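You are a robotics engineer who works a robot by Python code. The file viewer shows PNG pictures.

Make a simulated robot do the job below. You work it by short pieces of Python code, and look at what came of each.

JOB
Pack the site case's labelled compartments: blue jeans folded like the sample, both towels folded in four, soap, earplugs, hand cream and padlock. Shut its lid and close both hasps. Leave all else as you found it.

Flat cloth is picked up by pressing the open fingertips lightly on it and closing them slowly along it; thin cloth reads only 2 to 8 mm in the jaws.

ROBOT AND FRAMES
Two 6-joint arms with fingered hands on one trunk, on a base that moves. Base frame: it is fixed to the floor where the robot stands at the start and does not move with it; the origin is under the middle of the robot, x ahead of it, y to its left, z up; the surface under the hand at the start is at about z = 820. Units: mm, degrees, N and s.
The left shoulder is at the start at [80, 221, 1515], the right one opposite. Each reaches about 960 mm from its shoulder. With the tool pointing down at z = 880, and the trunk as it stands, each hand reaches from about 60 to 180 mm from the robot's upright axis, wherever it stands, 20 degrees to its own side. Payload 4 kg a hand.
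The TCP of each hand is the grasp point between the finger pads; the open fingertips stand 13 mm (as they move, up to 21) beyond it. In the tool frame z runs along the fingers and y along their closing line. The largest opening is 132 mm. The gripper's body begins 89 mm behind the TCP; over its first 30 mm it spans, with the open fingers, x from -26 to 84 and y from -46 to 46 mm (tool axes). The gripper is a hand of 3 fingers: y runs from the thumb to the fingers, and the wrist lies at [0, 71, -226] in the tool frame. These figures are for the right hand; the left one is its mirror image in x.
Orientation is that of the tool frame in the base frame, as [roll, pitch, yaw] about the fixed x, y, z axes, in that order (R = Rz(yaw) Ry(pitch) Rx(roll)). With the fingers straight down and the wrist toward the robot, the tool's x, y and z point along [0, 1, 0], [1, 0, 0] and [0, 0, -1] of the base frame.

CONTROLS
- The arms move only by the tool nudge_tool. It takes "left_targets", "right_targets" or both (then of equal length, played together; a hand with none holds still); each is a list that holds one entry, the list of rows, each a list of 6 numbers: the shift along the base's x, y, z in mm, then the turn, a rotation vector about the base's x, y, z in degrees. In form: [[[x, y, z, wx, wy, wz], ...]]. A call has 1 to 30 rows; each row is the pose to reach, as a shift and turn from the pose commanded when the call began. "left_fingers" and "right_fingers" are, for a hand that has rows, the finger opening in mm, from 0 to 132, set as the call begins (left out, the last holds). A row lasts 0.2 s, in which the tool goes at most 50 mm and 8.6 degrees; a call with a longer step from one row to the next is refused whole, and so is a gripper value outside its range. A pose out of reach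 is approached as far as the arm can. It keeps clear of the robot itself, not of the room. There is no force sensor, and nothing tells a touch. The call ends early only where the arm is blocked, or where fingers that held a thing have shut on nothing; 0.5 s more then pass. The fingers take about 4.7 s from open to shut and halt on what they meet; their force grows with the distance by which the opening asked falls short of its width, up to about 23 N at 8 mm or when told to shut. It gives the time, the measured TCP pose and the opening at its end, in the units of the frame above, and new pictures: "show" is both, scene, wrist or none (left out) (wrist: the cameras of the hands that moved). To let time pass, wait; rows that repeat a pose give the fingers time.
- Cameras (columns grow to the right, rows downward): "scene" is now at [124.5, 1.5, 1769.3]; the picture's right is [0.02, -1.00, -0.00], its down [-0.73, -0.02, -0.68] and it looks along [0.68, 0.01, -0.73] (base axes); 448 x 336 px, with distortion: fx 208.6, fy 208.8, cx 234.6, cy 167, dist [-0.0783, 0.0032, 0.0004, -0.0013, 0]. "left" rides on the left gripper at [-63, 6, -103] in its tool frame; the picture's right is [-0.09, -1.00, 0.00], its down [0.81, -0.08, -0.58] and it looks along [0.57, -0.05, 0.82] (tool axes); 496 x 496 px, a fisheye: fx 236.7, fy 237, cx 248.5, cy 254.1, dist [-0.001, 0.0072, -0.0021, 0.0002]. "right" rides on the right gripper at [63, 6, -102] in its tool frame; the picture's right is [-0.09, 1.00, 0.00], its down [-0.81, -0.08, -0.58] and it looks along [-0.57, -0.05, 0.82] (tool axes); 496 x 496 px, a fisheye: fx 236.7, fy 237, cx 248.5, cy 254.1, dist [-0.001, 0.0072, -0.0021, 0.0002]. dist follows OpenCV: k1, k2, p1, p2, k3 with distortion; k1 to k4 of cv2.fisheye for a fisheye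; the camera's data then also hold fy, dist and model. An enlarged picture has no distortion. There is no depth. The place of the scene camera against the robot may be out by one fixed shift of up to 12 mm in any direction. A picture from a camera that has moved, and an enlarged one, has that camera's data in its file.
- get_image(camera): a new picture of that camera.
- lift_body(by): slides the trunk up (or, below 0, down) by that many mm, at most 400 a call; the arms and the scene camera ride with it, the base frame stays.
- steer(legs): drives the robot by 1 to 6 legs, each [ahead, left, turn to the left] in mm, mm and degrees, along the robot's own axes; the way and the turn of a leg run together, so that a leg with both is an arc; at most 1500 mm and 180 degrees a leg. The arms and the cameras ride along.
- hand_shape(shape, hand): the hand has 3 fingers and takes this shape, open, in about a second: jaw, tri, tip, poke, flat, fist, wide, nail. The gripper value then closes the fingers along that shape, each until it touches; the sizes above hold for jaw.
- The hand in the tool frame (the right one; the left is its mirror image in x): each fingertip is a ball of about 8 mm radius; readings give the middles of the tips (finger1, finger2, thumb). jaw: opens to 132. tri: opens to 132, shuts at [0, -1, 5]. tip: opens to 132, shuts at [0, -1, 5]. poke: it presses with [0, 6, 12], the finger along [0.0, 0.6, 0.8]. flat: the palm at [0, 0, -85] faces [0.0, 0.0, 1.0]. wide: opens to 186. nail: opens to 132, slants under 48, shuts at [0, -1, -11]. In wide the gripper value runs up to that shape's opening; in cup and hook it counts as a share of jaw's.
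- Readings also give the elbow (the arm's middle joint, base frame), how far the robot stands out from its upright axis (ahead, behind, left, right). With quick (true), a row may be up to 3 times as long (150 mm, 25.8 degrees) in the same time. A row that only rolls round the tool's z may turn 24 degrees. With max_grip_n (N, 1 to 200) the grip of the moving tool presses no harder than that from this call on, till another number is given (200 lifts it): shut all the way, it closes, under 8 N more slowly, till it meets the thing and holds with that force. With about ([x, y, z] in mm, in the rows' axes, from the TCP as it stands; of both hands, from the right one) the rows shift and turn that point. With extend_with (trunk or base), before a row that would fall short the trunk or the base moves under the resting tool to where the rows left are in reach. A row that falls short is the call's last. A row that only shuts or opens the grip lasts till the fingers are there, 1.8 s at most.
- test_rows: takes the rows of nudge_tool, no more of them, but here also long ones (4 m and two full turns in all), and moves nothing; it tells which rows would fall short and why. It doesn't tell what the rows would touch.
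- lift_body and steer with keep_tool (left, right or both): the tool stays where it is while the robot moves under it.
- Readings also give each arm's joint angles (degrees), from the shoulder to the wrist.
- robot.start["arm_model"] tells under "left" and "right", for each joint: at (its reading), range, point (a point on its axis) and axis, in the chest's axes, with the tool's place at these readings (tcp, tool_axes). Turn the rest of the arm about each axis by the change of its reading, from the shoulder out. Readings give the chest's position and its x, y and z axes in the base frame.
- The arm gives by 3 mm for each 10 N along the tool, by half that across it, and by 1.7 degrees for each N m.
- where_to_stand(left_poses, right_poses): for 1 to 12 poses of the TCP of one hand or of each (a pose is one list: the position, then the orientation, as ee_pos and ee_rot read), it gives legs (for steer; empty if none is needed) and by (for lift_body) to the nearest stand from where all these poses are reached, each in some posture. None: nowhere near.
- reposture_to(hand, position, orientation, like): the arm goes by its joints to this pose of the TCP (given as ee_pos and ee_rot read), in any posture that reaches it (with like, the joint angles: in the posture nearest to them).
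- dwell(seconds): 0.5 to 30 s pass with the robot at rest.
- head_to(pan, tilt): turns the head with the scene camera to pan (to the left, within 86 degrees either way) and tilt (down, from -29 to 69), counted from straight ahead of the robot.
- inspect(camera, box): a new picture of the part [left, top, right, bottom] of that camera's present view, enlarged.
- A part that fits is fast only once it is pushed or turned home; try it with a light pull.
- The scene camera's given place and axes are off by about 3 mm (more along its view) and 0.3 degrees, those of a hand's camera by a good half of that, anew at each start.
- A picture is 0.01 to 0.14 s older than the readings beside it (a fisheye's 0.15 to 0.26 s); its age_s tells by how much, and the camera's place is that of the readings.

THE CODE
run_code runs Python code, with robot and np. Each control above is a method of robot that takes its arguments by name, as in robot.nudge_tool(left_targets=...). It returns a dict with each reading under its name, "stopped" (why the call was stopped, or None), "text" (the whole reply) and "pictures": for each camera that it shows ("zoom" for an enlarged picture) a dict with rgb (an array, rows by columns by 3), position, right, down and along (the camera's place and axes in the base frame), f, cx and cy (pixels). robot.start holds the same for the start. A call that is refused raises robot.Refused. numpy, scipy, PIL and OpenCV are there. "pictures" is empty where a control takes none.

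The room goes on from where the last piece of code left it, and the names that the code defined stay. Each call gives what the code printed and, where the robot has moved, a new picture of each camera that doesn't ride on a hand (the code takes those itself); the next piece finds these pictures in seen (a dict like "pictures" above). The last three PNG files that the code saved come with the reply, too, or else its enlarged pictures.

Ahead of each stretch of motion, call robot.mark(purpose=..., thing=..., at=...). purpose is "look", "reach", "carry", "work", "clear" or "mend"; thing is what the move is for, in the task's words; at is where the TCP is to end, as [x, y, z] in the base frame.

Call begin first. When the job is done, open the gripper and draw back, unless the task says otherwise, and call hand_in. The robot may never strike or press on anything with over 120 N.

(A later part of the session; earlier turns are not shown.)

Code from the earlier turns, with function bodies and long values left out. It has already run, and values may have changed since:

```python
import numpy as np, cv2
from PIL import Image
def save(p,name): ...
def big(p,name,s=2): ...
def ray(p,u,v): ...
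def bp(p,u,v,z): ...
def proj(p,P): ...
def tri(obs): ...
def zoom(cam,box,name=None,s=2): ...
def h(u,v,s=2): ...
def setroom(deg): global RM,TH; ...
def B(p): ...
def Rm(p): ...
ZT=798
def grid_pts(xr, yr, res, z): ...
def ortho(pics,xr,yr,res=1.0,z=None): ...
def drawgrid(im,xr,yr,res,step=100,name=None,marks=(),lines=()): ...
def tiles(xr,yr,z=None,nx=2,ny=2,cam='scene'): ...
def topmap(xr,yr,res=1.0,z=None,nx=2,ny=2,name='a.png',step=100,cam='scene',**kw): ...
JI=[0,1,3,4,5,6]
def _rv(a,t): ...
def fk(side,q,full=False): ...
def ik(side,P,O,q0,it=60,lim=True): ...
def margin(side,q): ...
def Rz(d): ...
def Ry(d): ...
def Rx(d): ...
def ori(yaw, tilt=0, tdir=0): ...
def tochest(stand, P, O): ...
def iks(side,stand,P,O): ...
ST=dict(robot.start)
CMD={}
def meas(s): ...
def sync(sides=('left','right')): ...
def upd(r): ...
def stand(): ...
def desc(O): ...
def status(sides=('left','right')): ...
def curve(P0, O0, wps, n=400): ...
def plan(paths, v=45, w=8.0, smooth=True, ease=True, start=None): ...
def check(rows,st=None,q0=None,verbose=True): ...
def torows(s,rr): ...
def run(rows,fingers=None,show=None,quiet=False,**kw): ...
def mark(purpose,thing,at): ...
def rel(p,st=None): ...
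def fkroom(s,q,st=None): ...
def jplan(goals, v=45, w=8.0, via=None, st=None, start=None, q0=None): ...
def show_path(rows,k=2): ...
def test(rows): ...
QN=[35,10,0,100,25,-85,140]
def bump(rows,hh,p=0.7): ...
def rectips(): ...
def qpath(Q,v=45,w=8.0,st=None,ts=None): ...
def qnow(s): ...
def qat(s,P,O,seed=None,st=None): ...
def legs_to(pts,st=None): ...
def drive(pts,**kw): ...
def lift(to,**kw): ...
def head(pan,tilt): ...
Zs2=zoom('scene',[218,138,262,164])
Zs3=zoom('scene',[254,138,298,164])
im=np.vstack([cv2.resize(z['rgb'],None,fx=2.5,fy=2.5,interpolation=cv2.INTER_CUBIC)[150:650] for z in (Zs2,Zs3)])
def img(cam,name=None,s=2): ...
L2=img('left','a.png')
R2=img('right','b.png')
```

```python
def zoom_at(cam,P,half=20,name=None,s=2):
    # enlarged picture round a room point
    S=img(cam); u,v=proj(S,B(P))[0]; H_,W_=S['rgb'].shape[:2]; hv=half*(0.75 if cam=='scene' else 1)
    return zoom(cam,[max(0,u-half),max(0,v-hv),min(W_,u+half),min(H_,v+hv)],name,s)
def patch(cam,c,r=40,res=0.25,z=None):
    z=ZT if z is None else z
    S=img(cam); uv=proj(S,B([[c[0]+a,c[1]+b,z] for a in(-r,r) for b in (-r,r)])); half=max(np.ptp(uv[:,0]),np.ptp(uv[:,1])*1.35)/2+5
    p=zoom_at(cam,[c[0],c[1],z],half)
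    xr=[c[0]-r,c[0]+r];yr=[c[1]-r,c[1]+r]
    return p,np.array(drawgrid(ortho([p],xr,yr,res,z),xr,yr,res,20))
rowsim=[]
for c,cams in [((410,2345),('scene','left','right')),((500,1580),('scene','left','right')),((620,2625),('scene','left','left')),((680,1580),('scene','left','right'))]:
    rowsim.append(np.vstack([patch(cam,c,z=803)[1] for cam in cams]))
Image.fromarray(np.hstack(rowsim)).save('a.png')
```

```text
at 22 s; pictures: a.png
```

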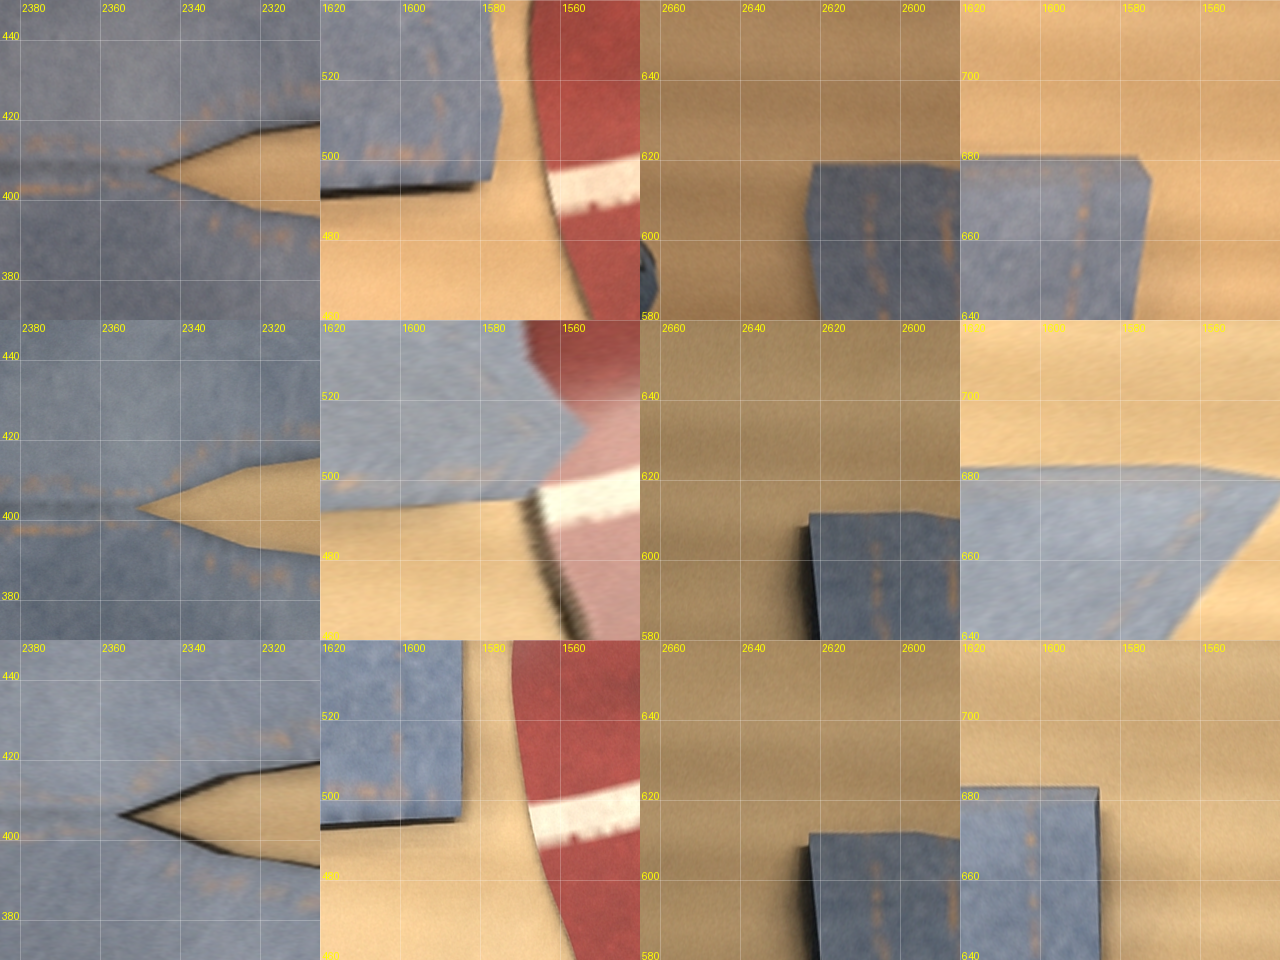

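```python
ZT=800
s0=stand()
for cz in [1330,1360]:
  for bx in [s0[0],-150,-250]:
    st=(bx,s0[1],s0[2],cz)
    for tl in [0,20,35,50]:
        txt=''
        for s,P in [('left',[205,2565,828]),('right',[150,1630,828])]:
            q,e=ik(s,*tochest(st,P,ori(180,tl,0)),[60,0,0,110,40,-60,100],it=200); txt+=' %s e%.0f m%.0f %s elb %s'%(s[0],e,margin(s,q),q[JI].round(),(fk(s,q,True)[2][2]+[bx,0,cz]).round())
        print(cz,round(bx),tl,txt)
for cz in [1330,1360,1390]:
    st=(s0[0],s0[1],s0[2],cz)
    for s,P in [('left',[592,2565,812]),('right',[652,1630,812])]:
        q,e=ik(s,*tochest(st,P,ori(180,3,180)),QN,it=200); print(cz,s,round(e,1),q[JI].round())
```

```text
1330 -50 0  l e0 m20 [ 69. -12. 125.  37. -95. 120.] elb [ 11. 181. 956.] r e0 m15 [ 77. -22. 132.  39. -98. 113.] elb [   3. -121.  968.]
1330 -50 20  l e0 m23 [ 84. -16. 122.  59. -92. 107.] elb [ 19. 152. 960.] r e0 m12 [  95.  -24.  127.   61. -101.   99.] elb [  36. -106.  972.]
1330 -50 35  l e0 m14 [ 93. -17. 116.  75. -95.  97.] elb [ 30. 146. 961.] r e0 m1 [ 106.  -23.  119.   76. -107.   92.] elb [  56. -115.  970.]
1330 -50 50  l e0 m7 [100. -16. 106.  90. -99.  89.] elb [ 38. 152. 960.] r e34 m0 [ 107.  -21.  109.   89. -113.   88.] elb [  55. -128.  966.]
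1330 -150 0  l e0 m28 [ 53.  -5. 118.  31. -87. 133.] elb [-70. 227. 954.] r e0 m20 [ 56. -15. 127.  32. -88. 130.] elb [-108. -172.  958.]
1330 -150 20  l e0 m29 [ 64. -12. 118.  53. -77. 118.] elb [-92. 185. 956.] r e0 m21 [ 70. -22. 126.  56. -81. 112.] elb [-109. -124.  968.]
1330 -150 35  l e0 m33 [ 72. -15. 114.  72. -75. 103.] elb [-93. 162. 958.] r e0 m26 [ 81. -24. 120.  74. -83.  99.] elb [ -93. -106.  972.]
1330 -150 50  l e0 m28 [ 79. -16. 106.  90. -78.  90.] elb [-88. 155. 960.] r e0 m18 [ 89. -24. 111.  90. -89.  88.] elb [ -77. -106.  971.]
1330 -250 0  l e0 m30 [ 42.   6. 106.  25. -81. 142.] elb [-119.  270.  961.] r e0 m29 [ 41.  -4. 118.  25. -82. 142.] elb [-168. -226.  954.]
1330 -250 20  l e0 m37 [ 50.  -3. 110.  45. -67. 128.] elb [-164.  233.  954.] r e0 m27 [ 51. -14. 120.  47. -68. 126.] elb [-207. -180.  957.]
1330 -250 35  l e0 m39 [ 55.  -8. 108.  66. -60. 111.] elb [-184.  208.  954.] r e0 m31 [ 59. -18. 116.  68. -63. 107.] elb [-217. -151.  962.]
1330 -250 50  l e0 m46 [ 60. -11. 101.  90. -60.  90.] elb [-190.  194.  955.] r e0 m38 [ 65. -20. 109.  90. -65.  88.] elb [-214. -136.  965.]
1360 -50 0  l e0 m24 [ 69. -13. 121.  37. -91. 117.] elb [  9. 174. 987.] r e0 m19 [ 77. -23. 128.  39. -94. 110.] elb [   1. -114. 1000.]
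1360 -50 20  l e0 m23 [ 84. -17. 117.  59. -90. 102.] elb [ 18. 148. 991.] r e0 m12 [ 95. -24. 123.  61. -99.  95.] elb [  36. -103. 1002.]
1360 -50 35  l e0 m14 [ 93. -17. 110.  75. -94.  92.] elb [ 30. 146. 991.] r e0 m1 [ 106.  -23.  114.   75. -106.   87.] elb [  56. -116. 1000.]
1360 -50 50  l e0 m7 [100. -16. 100.  89. -99.  84.] elb [ 37. 157. 989.] r e34 m0 [ 107.  -20.  103.   87. -113.   83.] elb [  53. -133.  995.]
1360 -150 0  l e0 m33 [ 53.  -6. 114.  31. -82. 130.] elb [-74. 221. 983.] r e0 m24 [ 56. -16. 123.  32. -83. 127.] elb [-112. -166.  989.]
1360 -150 20  l e0 m33 [ 64. -13. 114.  54. -74. 114.] elb [-93. 181. 986.] r e0 m26 [ 70. -22. 121.  56. -78. 108.] elb [-110. -122.  998.]
1360 -150 35  l e0 m35 [ 72. -15. 109.  73. -74.  98.] elb [-93. 162. 988.] r e0 m26 [ 81. -24. 115.  74. -82.  94.] elb [ -93. -107. 1001.]
1360 -150 50  l e0 m28 [ 79. -15. 100.  91. -78.  85.] elb [-87. 160. 989.] r e0 m18 [ 89. -23. 105.  90. -89.  83.] elb [ -77. -111. 1000.]
1360 -250 0  l e0 m33 [ 42.   5. 102.  26. -76. 139.] elb [-124.  266.  990.] r e0 m32 [ 41.  -6. 114.  26. -77. 140.] elb [-174. -221.  984.]
1360 -250 20  l e0 m41 [ 50.  -4. 106.  47. -63. 124.] elb [-167.  230.  984.] r e0 m32 [ 51. -14. 115.  49. -64. 122.] elb [-209. -177.  988.]
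1360 -250 35  l e0 m44 [ 55.  -8. 103.  69. -58. 105.] elb [-184.  207.  984.] r e0 m36 [ 59. -18. 111.  71. -61. 102.] elb [-216. -151.  992.]
1360 -250 50  l e0 m47 [ 60. -10.  95.  93. -60.  85.] elb [-188.  197.  984.] r e0 m42 [ 65. -19. 103.  93. -65.  83.] elb [-212. -141.  994.]
1330 left 0.0 [ 28.  31.  67.  18. -66. 149.]
1330 right 0.0 [ 21.  39.  53.  15. -58. 154.]
1360 left 0.0 [ 28.  31.  62.  19. -61. 147.]
1360 right 0.0 [ 21.  40.  47.  16. -53. 152.]
1390 left 0.0 [ 28.  32.  56.  20. -56. 145.]
1390 right 0.0 [ 21.  42.  38.  18. -46. 150.]
at 22 s; pictures: none, as the robot has not moved
```

```python
mark('reach','blue jeans',[592,2565,835])
lift(1360)
gL=np.array([592,2565,812.5]); gR=np.array([652,1632,812.5]); Og=ori(180,3,180)
rows=plan({'left':[(gL+[-30,0,55],Og),(gL+[0,0,22],Og)],'right':[(gR+[-30,0,55],Og),(gR+[0,0,22],Og)]},v=[45,30])
res=check(rows)
run(rows,fingers={'left':50,'right':50}); rectips(); print(ST['left_fingertips'],ST['right_fingertips'])
L3=img('left','a.png'); R3=img('right','b.png')
```

```text
t 24.8 stand [ -49.5 2076.2   -0.4 1360.2] stopped None
  left [ 401.6 2526.9  897.5] yaw 170 tilt 10 dir 1 gap 70.4 off [0. 0. 0.] q [ 43.  -1. 118.  37. -83. 133.]
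  right [ 401.3 1627.1  897.3] yaw -170 tilt 10 dir 0 gap 69.3 off [0. 0. 0.] q [ 42.  -1. 118.  37. -82. 134.]
  left 8 rows; margin 22 at 6 [ 29.  29.  73.  18. -69. 150.] err 0.0 at 0 elbow z 991 dq 7 end [ 28.  31.  66.  18. -65. 149.]
  right 8 rows; margin 17 at 5 [ 22.  33.  69.  15. -67. 155.] err 0.0 at 7 elbow z 992 dq 9 end [ 21.  39.  52.  15. -57. 154.]
t 27.0 stand [ -49.5 2076.2   -0.4 1360.3] stopped None
  left [ 592.4 2564.9  833.4] yaw 180 tilt 3 dir -174 gap 51.0 off [ 0.4 -0.1 -1.1] q [ 29.  30.  68.  19. -66. 148.]
  right [ 652.3 1631.7  834. ] yaw -180 tilt 3 dir -180 gap 50.2 off [ 0.3 -0.3 -0.5] q [ 22.  38.  55.  15. -59. 154.]
[[-11.1, 32.4, 4.8], [12.0, 32.5, 4.3], [-0.3, -33.4, 3.4]] [[12.0, 33.2, 5.9], [-12.6, 32.7, 4.7], [0.2, -33.6, 3.7]]
at 27 s; pictures: scene, a.png, b.png
```

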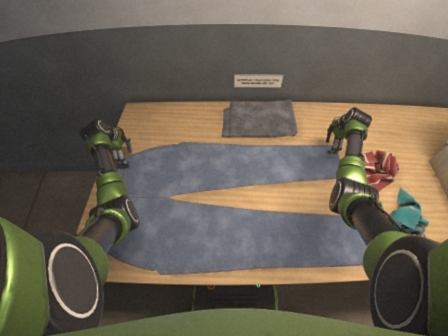

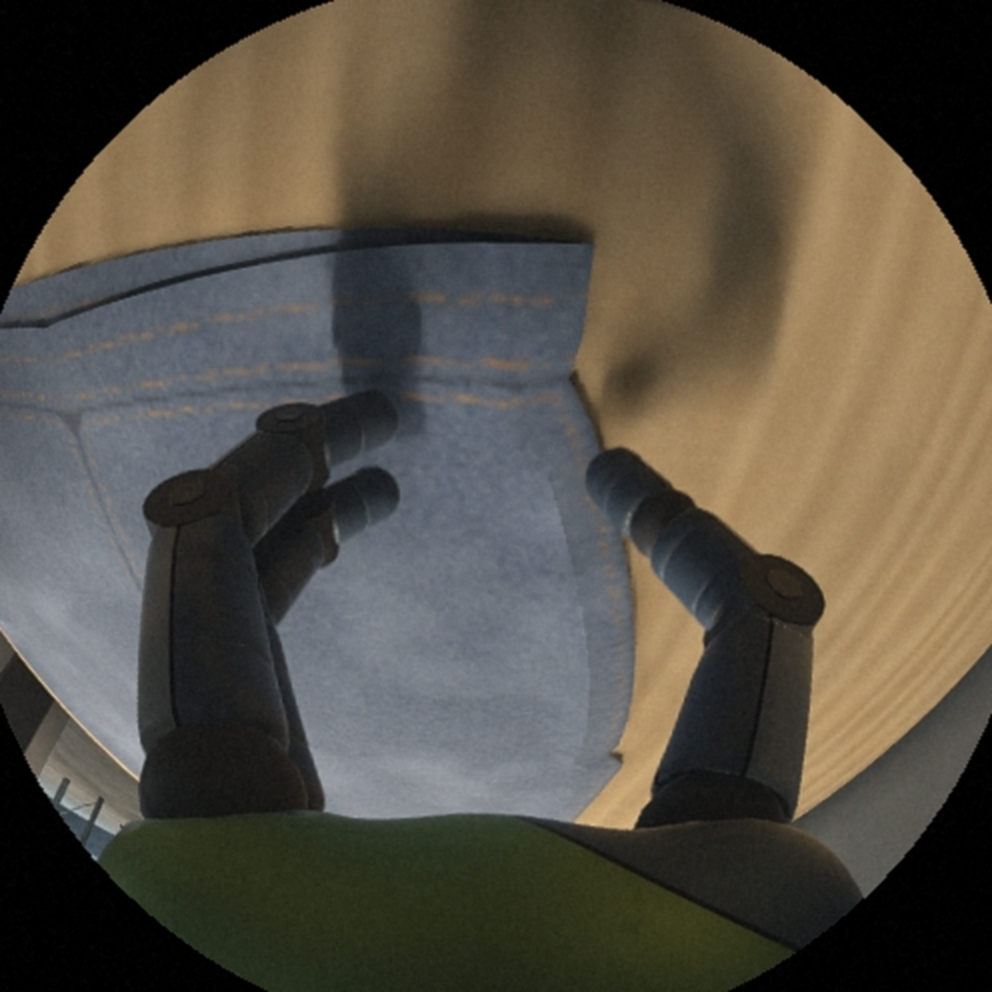

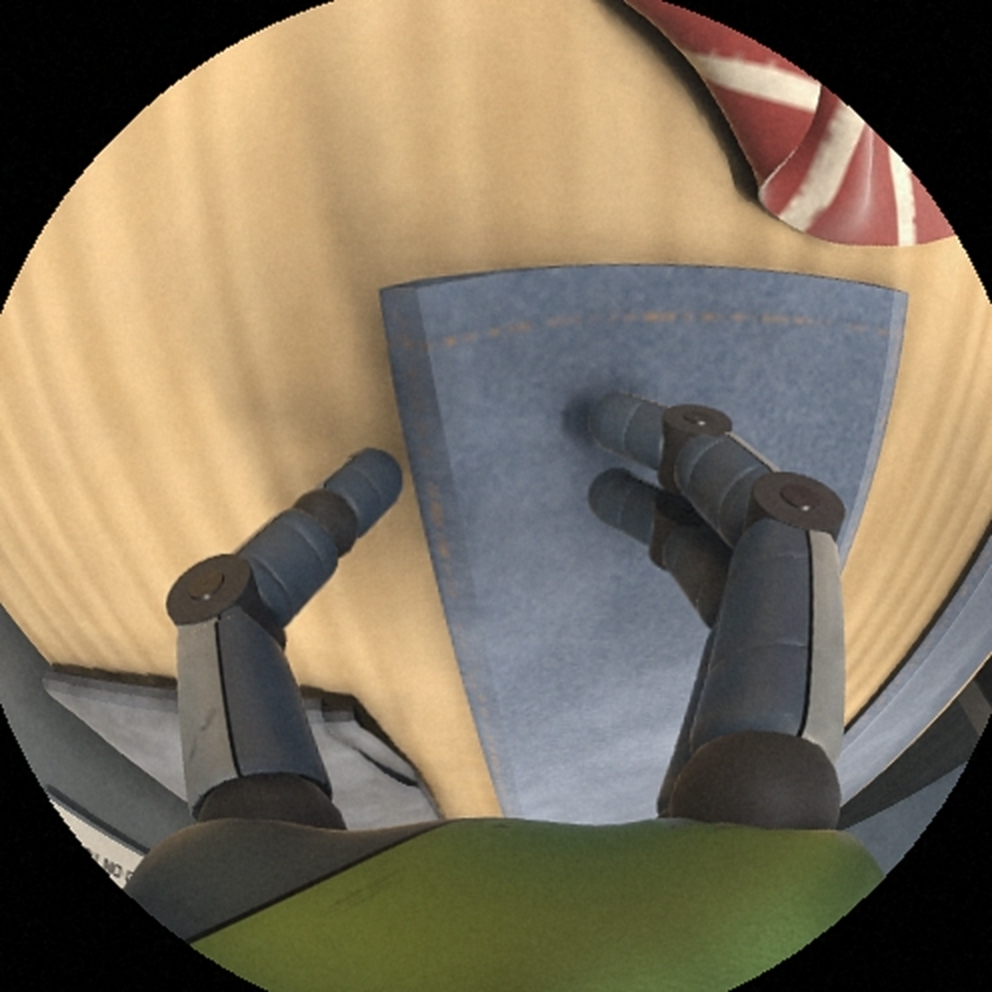

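```python
def tips(s):
    P,O=meas(s); return np.array([P+O@t for t in np.array(ST[s+'_fingertips'])])
def triR(obs):
    P,e=tri(obs); return Rm(P),e
print(triR([(L2,*h(695,179)),(L3,*h(594,244))]))
print(triR([(L2,*h(433,268)),(L3,*h(73,425))]))
print(triR([(R2,*h(235,247)),(R3,*h(380,290))]))
print(triR([(R2,*h(434,239)),(R3,*h(908,293))]))
print(tips('left'),tips('right'))
a=drawgrid(ortho([L3],[520,680],[2480,2650],0.33,805),[520,680],[2480,2650],0.33,20,marks=tips('left'))
b=drawgrid(ortho([R3],[570,730],[1550,1720],0.33,805),[570,730],[1550,1720],0.33,20,marks=tips('right'))
Image.fromarray(np.hstack([np.array(a),np.array(b)])).save('a.png')
```

```text
(array([ 612. , 2623.4,  801.3]), [0.3, 0.3])
(array([ 401.7, 2556.5,  802. ]), [1.6, 1.6])
(array([ 679.8, 1584.9,  805.4]), [0.0, 0.0])
(array([ 496.3, 1583.8,  805.6]), [0.2, 0.2])
[[ 559.8 2576.1  830.2]
 [ 559.6 2553.   830.9]
 [ 625.5 2565.   828.3]] [[ 618.8 1619.6  829.8]
 [ 619.3 1644.2  831. ]
 [ 685.6 1631.6  828.5]]
at 27 s; pictures: a.png
```

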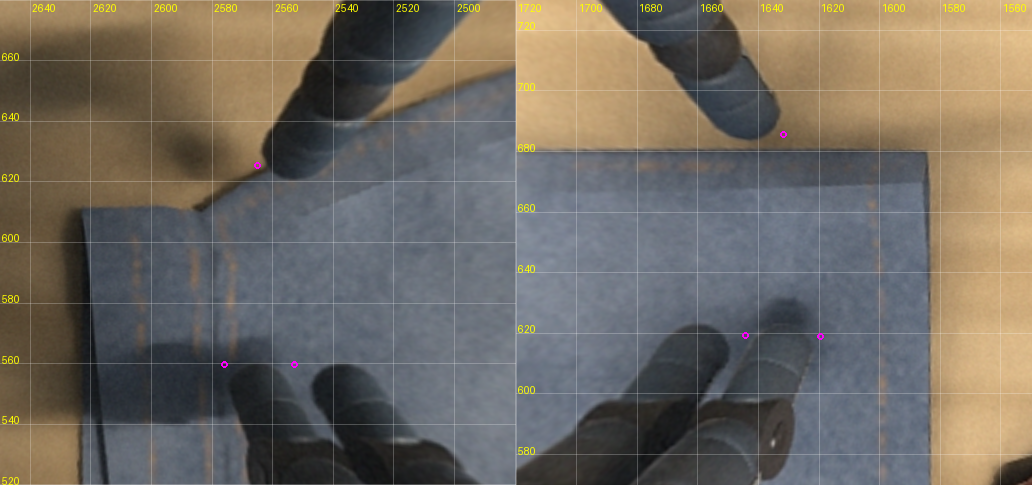

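```python
gL=np.array([595,2565,811.]); gR=np.array([653,1632,811.])
mark('reach','blue jeans',gL)
run(plan({'left':[(gL,Og)],'right':[(gR,Og)]},v=9)); print(ST['left_fingertips'],ST['right_fingertips']); print(tips('left'),tips('right'))
def pair(name='a.png',box=(120,130,380,390),sides=('left','right')):
    ps=[zoom(s,box) for s in sides]
    Image.fromarray(np.hstack([cv2.resize(p['rgb'],None,fx=1.4,fy=1.4,interpolation=cv2.INTER_CUBIC) for p in ps])).save(name); return ps
pair();
```

```text
t 28.2 stand [ -49.6 2076.1   -0.4 1360.6] stopped None
  left [ 595.9 2565.6  815.3] yaw 180 tilt 3 dir -176 gap 49.9 off [0.9 0.6 4.3] q [ 29.  31.  63.  20. -61. 147.]
  right [ 653.9 1631.4  814.4] yaw -180 tilt 2 dir -180 gap 50.6 off [ 0.9 -0.6  3.4] q [ 22.  38.  50.  16. -54. 152.]
[[-12.2, 33.6, 5.1], [12.0, 32.5, 4.3], [-0.1, -33.1, 4.0]] [[12.0, 33.2, 5.9], [-12.6, 32.7, 4.7], [0.0, -32.6, 4.7]]
[[ 562.1 2577.9  811.6]
 [ 563.2 2553.7  812.5]
 [ 628.8 2565.5  809.9]] [[ 620.5 1619.3  809.8]
 [ 620.9 1643.9  811. ]
 [ 686.2 1631.6  808.4]]
at 28 s; pictures: scene, a.png
```

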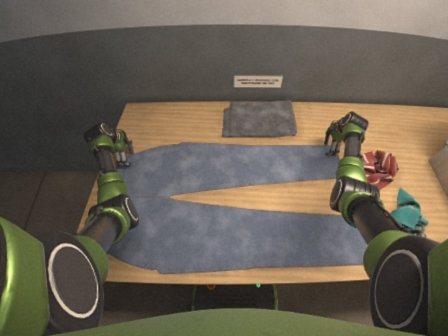

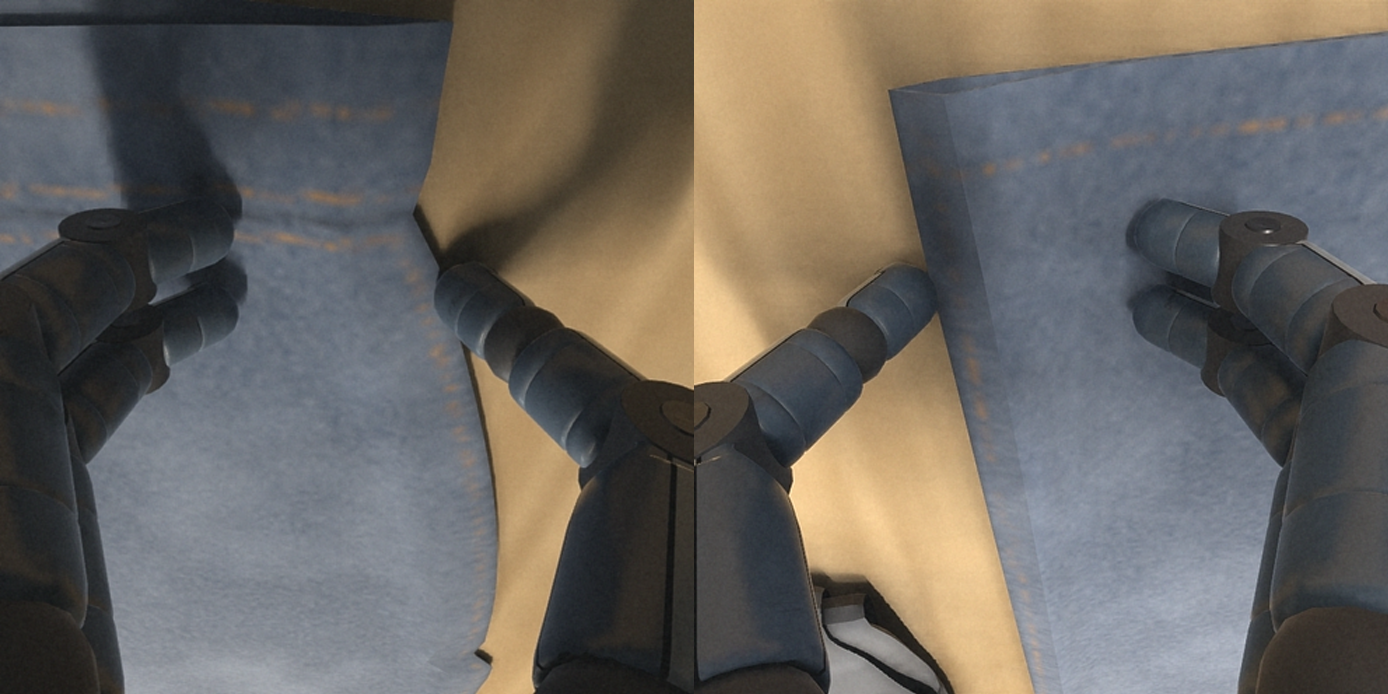

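```python
def hold(n,sides,shift=None):
    out={}
    for s in sides:
        P,O=CMD[s]; d=np.asarray((shift or {}).get(s,[0,0,0]),float)
        out[s]=[(P+d*(i+1)/n,O) for i in range(n)]
    return out
def cat(*rs):
    return {s:sum([r[s] for r in rs],[]) for s in rs[0]}
def last(rows): return {s:rr[-1] for s,rr in rows.items()}
def still(rows,n): return {s:rr+[rr[-1]]*n for s,rr in rows.items()}
mark('reach','blue jeans',gL+[-22,0,1.5])
rows=still(hold(9,('left','right'),{'left':[-22,0,1.5],'right':[-22,0,1.5]}),1)
run(rows,fingers={'left':0,'right':0}); print(ST['left_fingertips'],ST['right_fingertips']); pair();
```

```text
t 30.9 stand [ -49.6 2076.1   -0.3 1360.4] stopped None
  left [ 572.9 2565.4  816.4] yaw 180 tilt 3 dir -178 gap 2.6 off [-0.1  0.4  3.9] q [ 30.  27.  69.  19. -64. 147.]
  right [ 631.5 1631.7  815.3] yaw -180 tilt 3 dir -180 gap 0.0 off [ 0.5 -0.3  2.8] q [ 22.  34.  58.  16. -58. 153.]
[[-11.5, 11.3, 5.5], [11.8, 9.3, 6.2], [0.0, -12.1, 4.5]] [[12.3, 8.4, 5.0], [-12.0, 6.7, 4.5], [-1.1, -7.8, 4.6]]
at 31 s; pictures: scene, a.png
```

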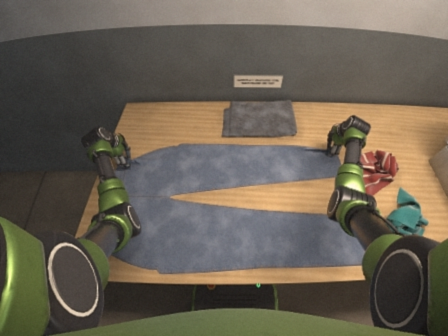

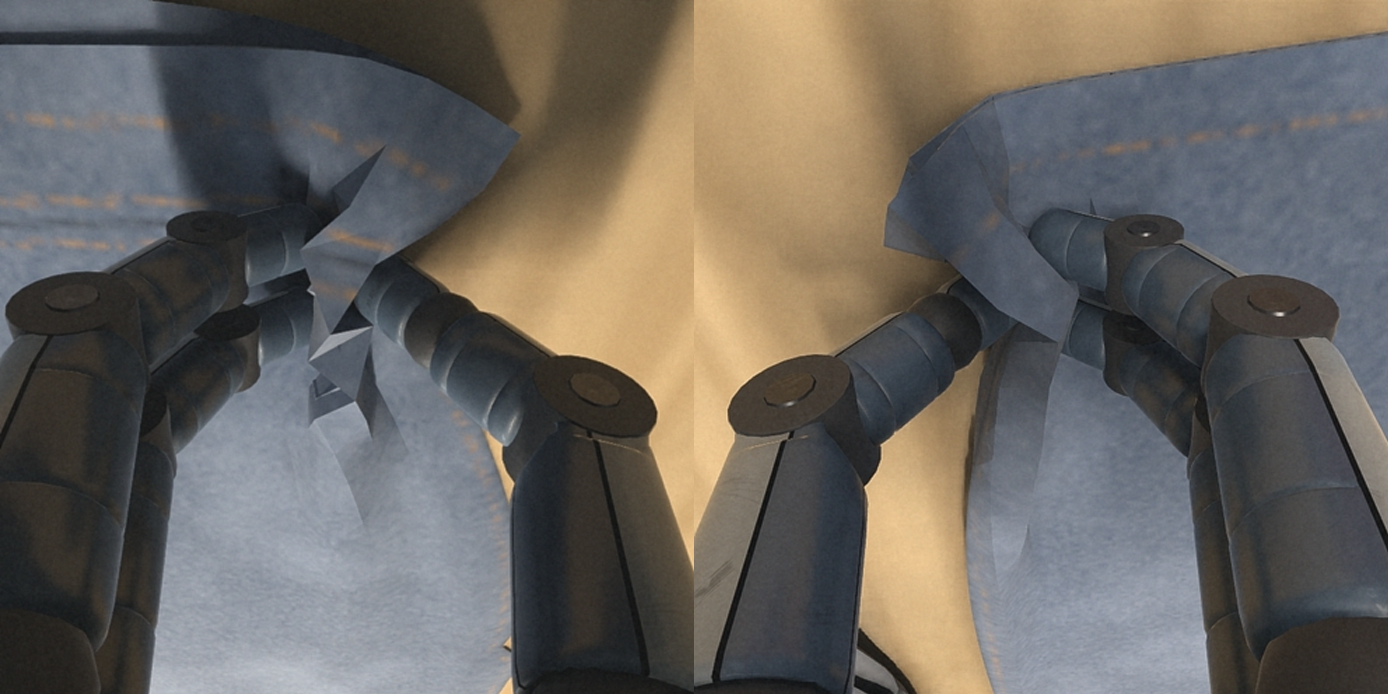

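```python
yl,yr=2565,1632
wl=[([565,yl,850],ori(180,0)),([535,yl,900],ori(180,5)),([490,yl,935],ori(180,12))]
wr=[([625,yr,855],ori(180,0)),([592,yr,915],ori(180,5)),([540,yr,955],ori(180,12))]
rows=plan({'left':wl,'right':wr},v=[15,22,25]); check(rows)
mark('work','blue jeans',wl[-1][0])
run(rows); pair('a.png',(60,60,440,440)); zoom('scene',[80,100,400,290],'b.png',3);
```

```text
left 9 rows; margin 23 at 5 [ 33.  20.  91.  23. -74. 149.] err 0.0 at 0 elbow z 1004 dq 5 end [ 38.  13. 107.  30. -77. 147.]
  right 9 rows; margin 17 at 5 [ 25.  26.  86.  18. -71. 155.] err 0.0 at 4 elbow z 1013 dq 7 end [ 29.  17. 105.  24. -75. 154.]
t 33.7 stand [ -49.5 2076.2   -0.4 1360.3] stopped None
  left [ 491.1 2564.2  933.2] yaw 180 tilt 12 dir -1 gap 1.3 off [ 1.1 -0.8 -1.8] q [ 39.  12. 108.  30. -77. 146.]
  right [ 540.5 1633.3  953.6] yaw -180 tilt 12 dir 0 gap 0.0 off [ 0.5  1.3 -1.4] q [ 29.  16. 106.  24. -75. 154.]
at 35 s; pictures: scene, a.png, b.png
```

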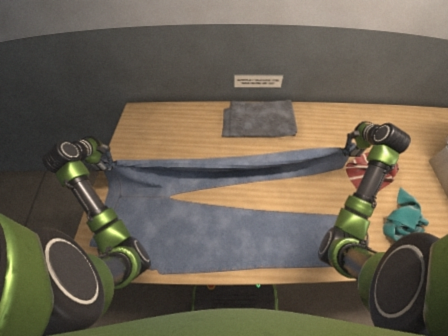

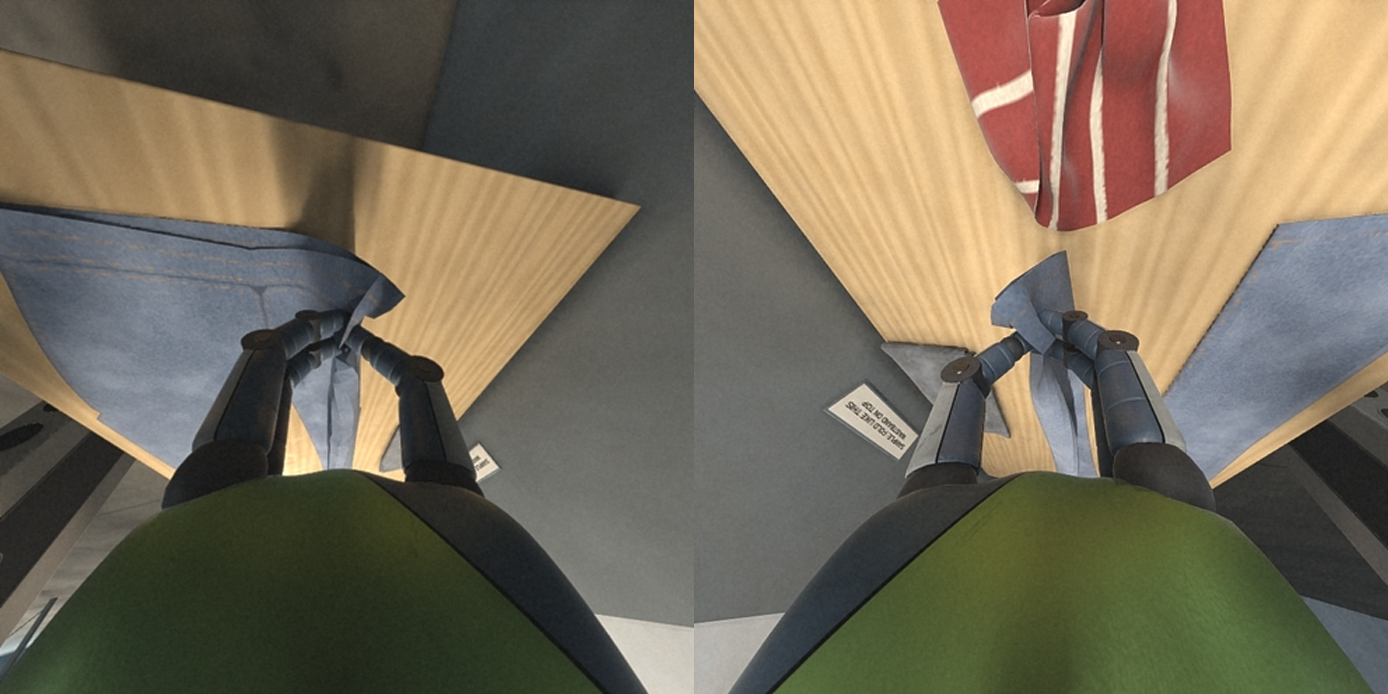

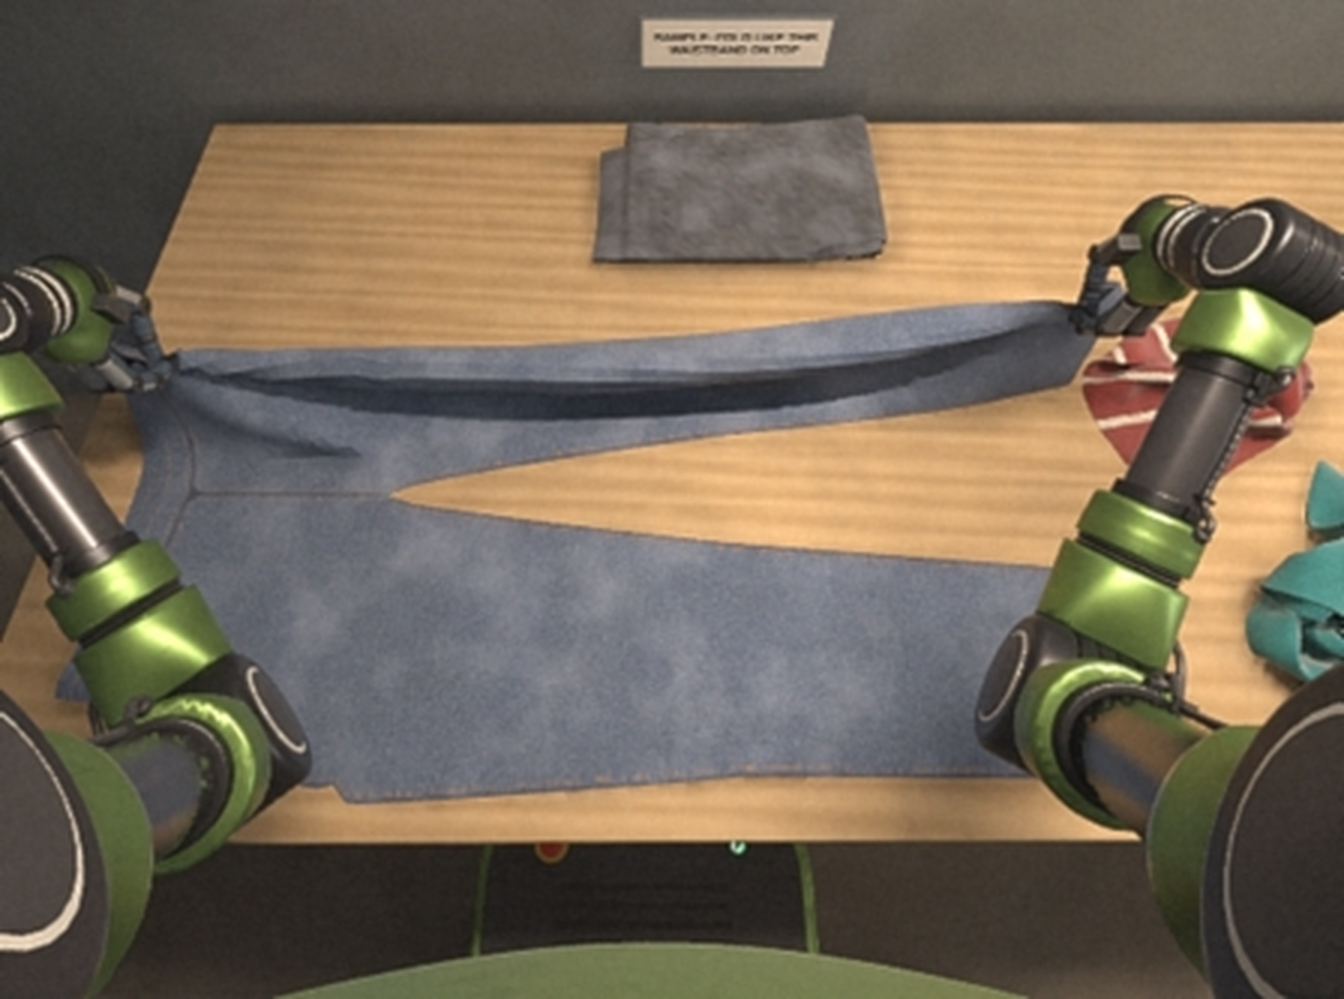

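```python
mark('work','blue jeans',[300,yl,935])
s=stand(); drive([(s[0]-190,s[1],s[2])])
zoom('scene',[80,80,400,270],'b.png',3); pair('a.png',(60,60,440,440));
```

```text
t 37.1 stand [-237.7 2078.     0.  1360.3] stopped None
  left [ 297.8 2565.3  932.5] yaw -180 tilt 12 dir -1 gap 1.3 off [0. 0. 0.] q [ 39.  12. 108.  30. -77. 146.]
  right [ 350.4 1634.6  953. ] yaw -179 tilt 12 dir 1 gap 0.0 off [0. 0. 0.] q [ 29.  16. 106.  24. -76. 154.]
at 38 s; pictures: scene, b.png, a.png
```

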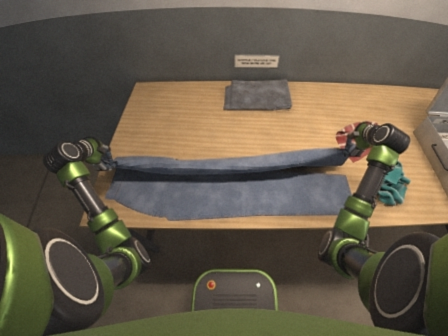

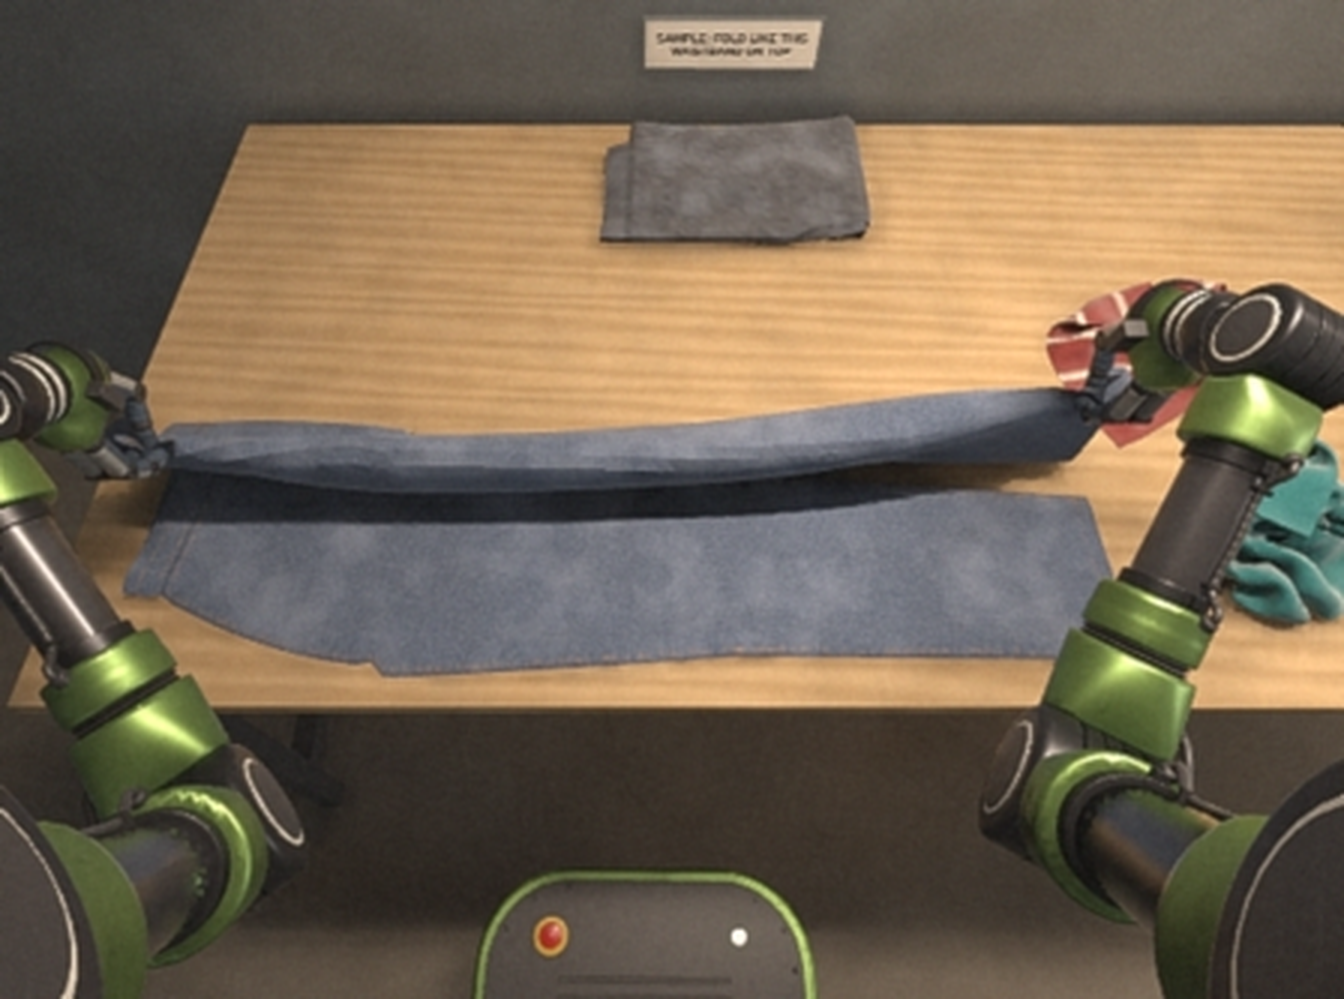

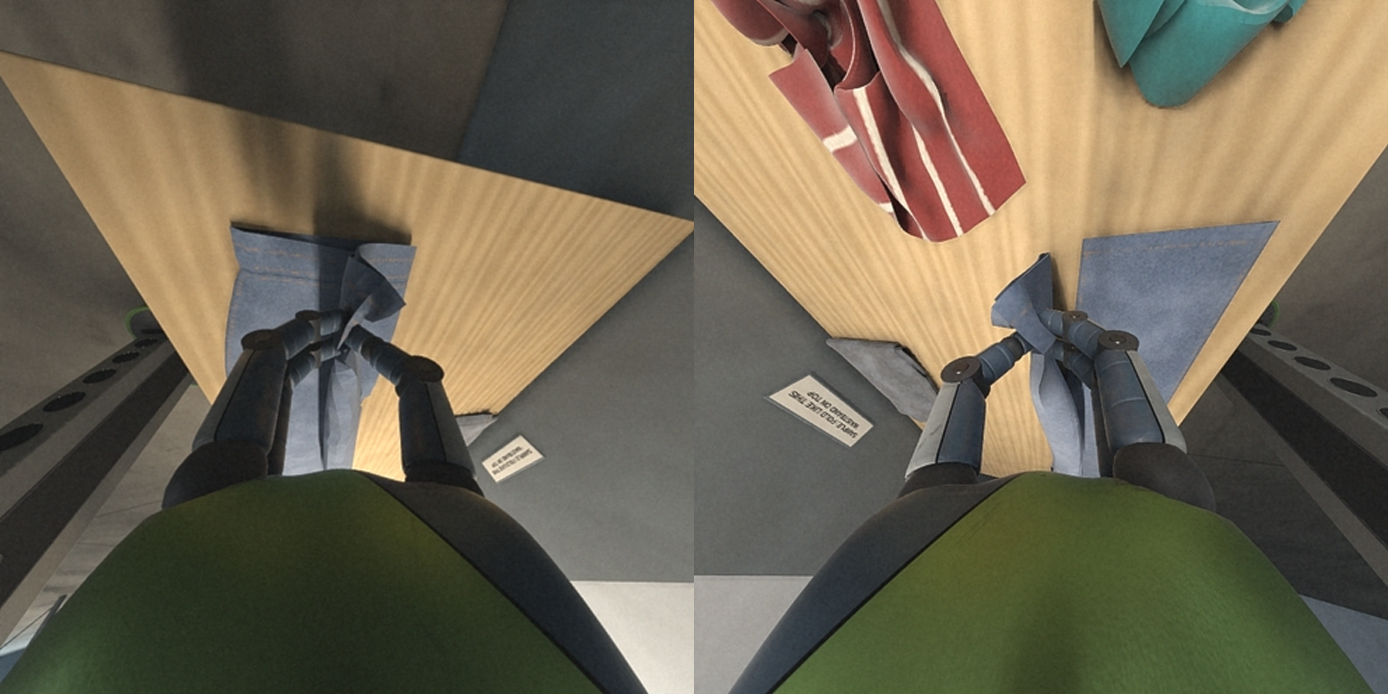

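```python
wl=[([285,yl,925],ori(180,22)),([255,yl,885],ori(180,42)),([234,yl,838],ori(180,60))]
wr=[([312,yr,950],ori(180,22)),([240,yr,905],ori(180,42)),([180,yr,838],ori(180,60))]
rows=plan({'left':wl,'right':wr},v=[25,30,30]); check(rows); test(rows)
mark('work','blue jeans',wl[-1][0])
run(rows); pair('a.png',(60,60,440,440)); zoom('scene',[80,100,400,270],'b.png',3);
```

```text
left 8 rows; margin 29 at 0 [ 40.   8. 110.  35. -71. 143.] err 0.0 at 5 elbow z 984 dq 12 end [ 59.  -9.  89. 107. -62.  73.]
  right 8 rows; margin 22 at 0 [ 33.  10. 111.  29. -71. 150.] err 0.0 at 1 elbow z 984 dq 15 end [ 64. -18.  97. 106. -67.  74.]
every row is in reach
t 41.0 stand [-237.7 2078.     0.  1360.3] stopped None
  left [ 233.1 2565.2  838.4] yaw -180 tilt 60 dir 0 gap 1.1 off [-0.9  0.2  0.4] q [ 59.  -9.  89. 107. -62.  73.]
  right [ 179.8 1632.5  838.3] yaw -180 tilt 60 dir 0 gap 0.0 off [-0.2  0.5  0.3] q [ 64. -18.  97. 106. -67.  74.]
at 41 s; pictures: scene, a.png, b.png
```

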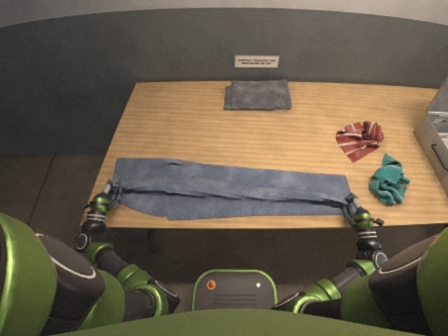

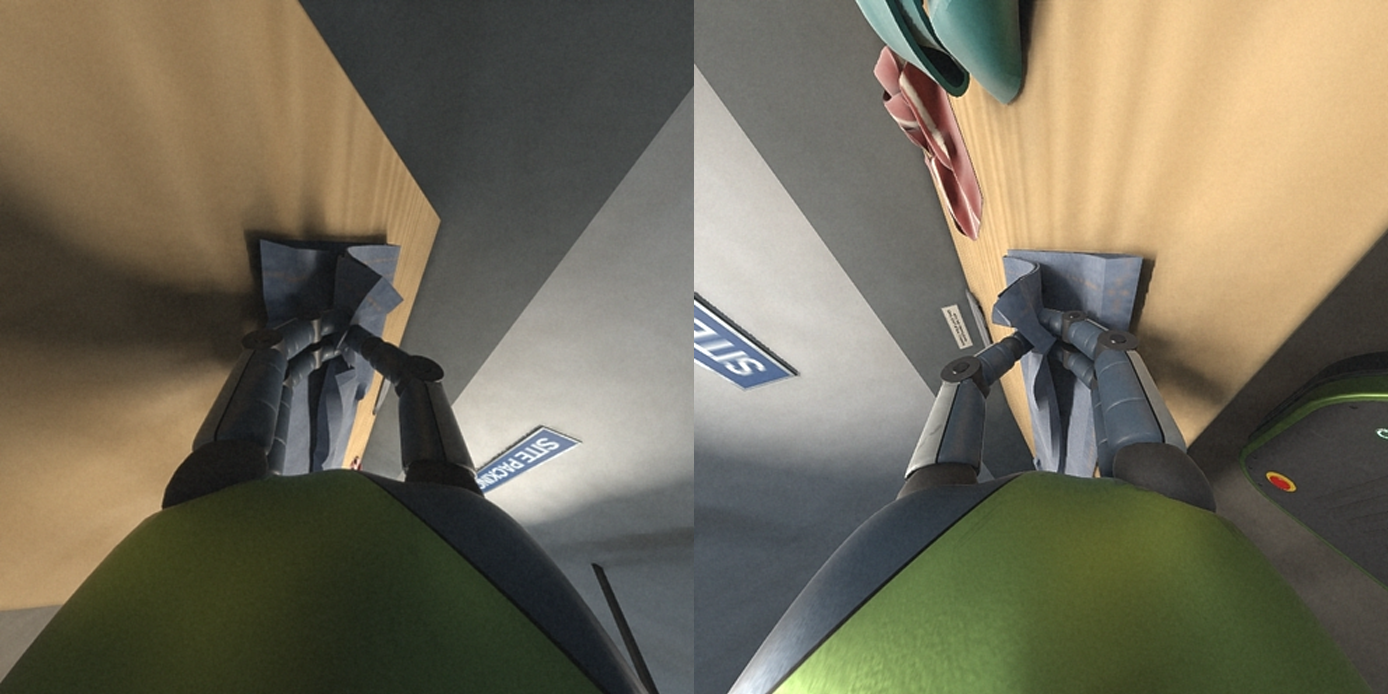

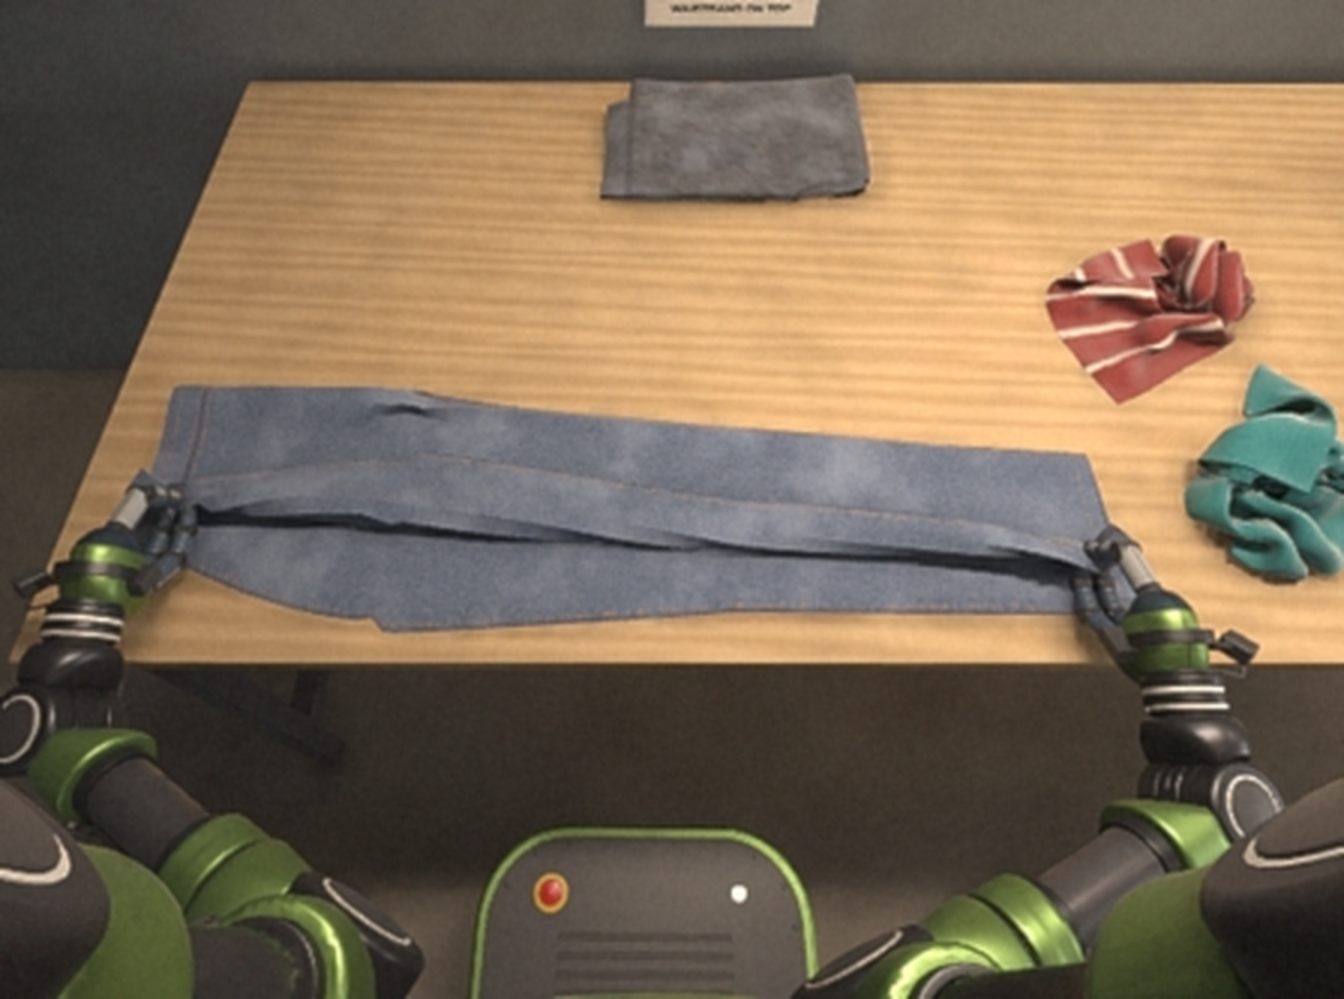

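```python
wl=[([228,yl,840],ori(180,60)),([190,yl,845],ori(180,58)),([165,yl,875],ori(180,48)),([175,yl-20,930],ori(180,32))]
wr=[([174,yr,840],ori(180,60)),([135,yr,845],ori(180,58)),([112,yr,875],ori(180,48)),([135,yr+20,930],ori(180,32))]
rows=plan({'left':wl,'right':wr},v=[2.5,16,30,40]); res=check(rows); test(rows)
mark('clear','blue jeans',wl[-1][0])
run(rows,fingers={'left':30,'right':30})
PJ,im=topmap([50,550],[1500,2700],0.9,z=808,nx=1,ny=3,step=50); pair('b.png',(60,60,440,440));
```

```text
left 9 rows; margin 22 at 8 [ 58. -12. 125.  59. -70. 124.] err 0.0 at 2 elbow z 984 dq 14 end [ 58. -12. 125.  59. -70. 124.]
  right 9 rows; margin 15 at 8 [ 61. -21. 132.  61. -71. 121.] err 0.0 at 2 elbow z 992 dq 15 end [ 61. -21. 132.  61. -71. 121.]
every row is in reach
t 44.6 stand [-237.7 2078.     0.  1360.3] stopped None
  left [ 174.5 2544.7  930.6] yaw 180 tilt 32 dir 0 gap 30.4 off [-0.5 -0.3  0.6] q [ 58. -12. 125.  60. -70. 123.]
  right [ 134.8 1652.1  930.3] yaw 180 tilt 32 dir 0 gap 31.0 off [-0.2  0.1  0.3] q [ 61. -21. 132.  62. -71. 121.]
at 45 s; pictures: scene, a.png, b.png
```

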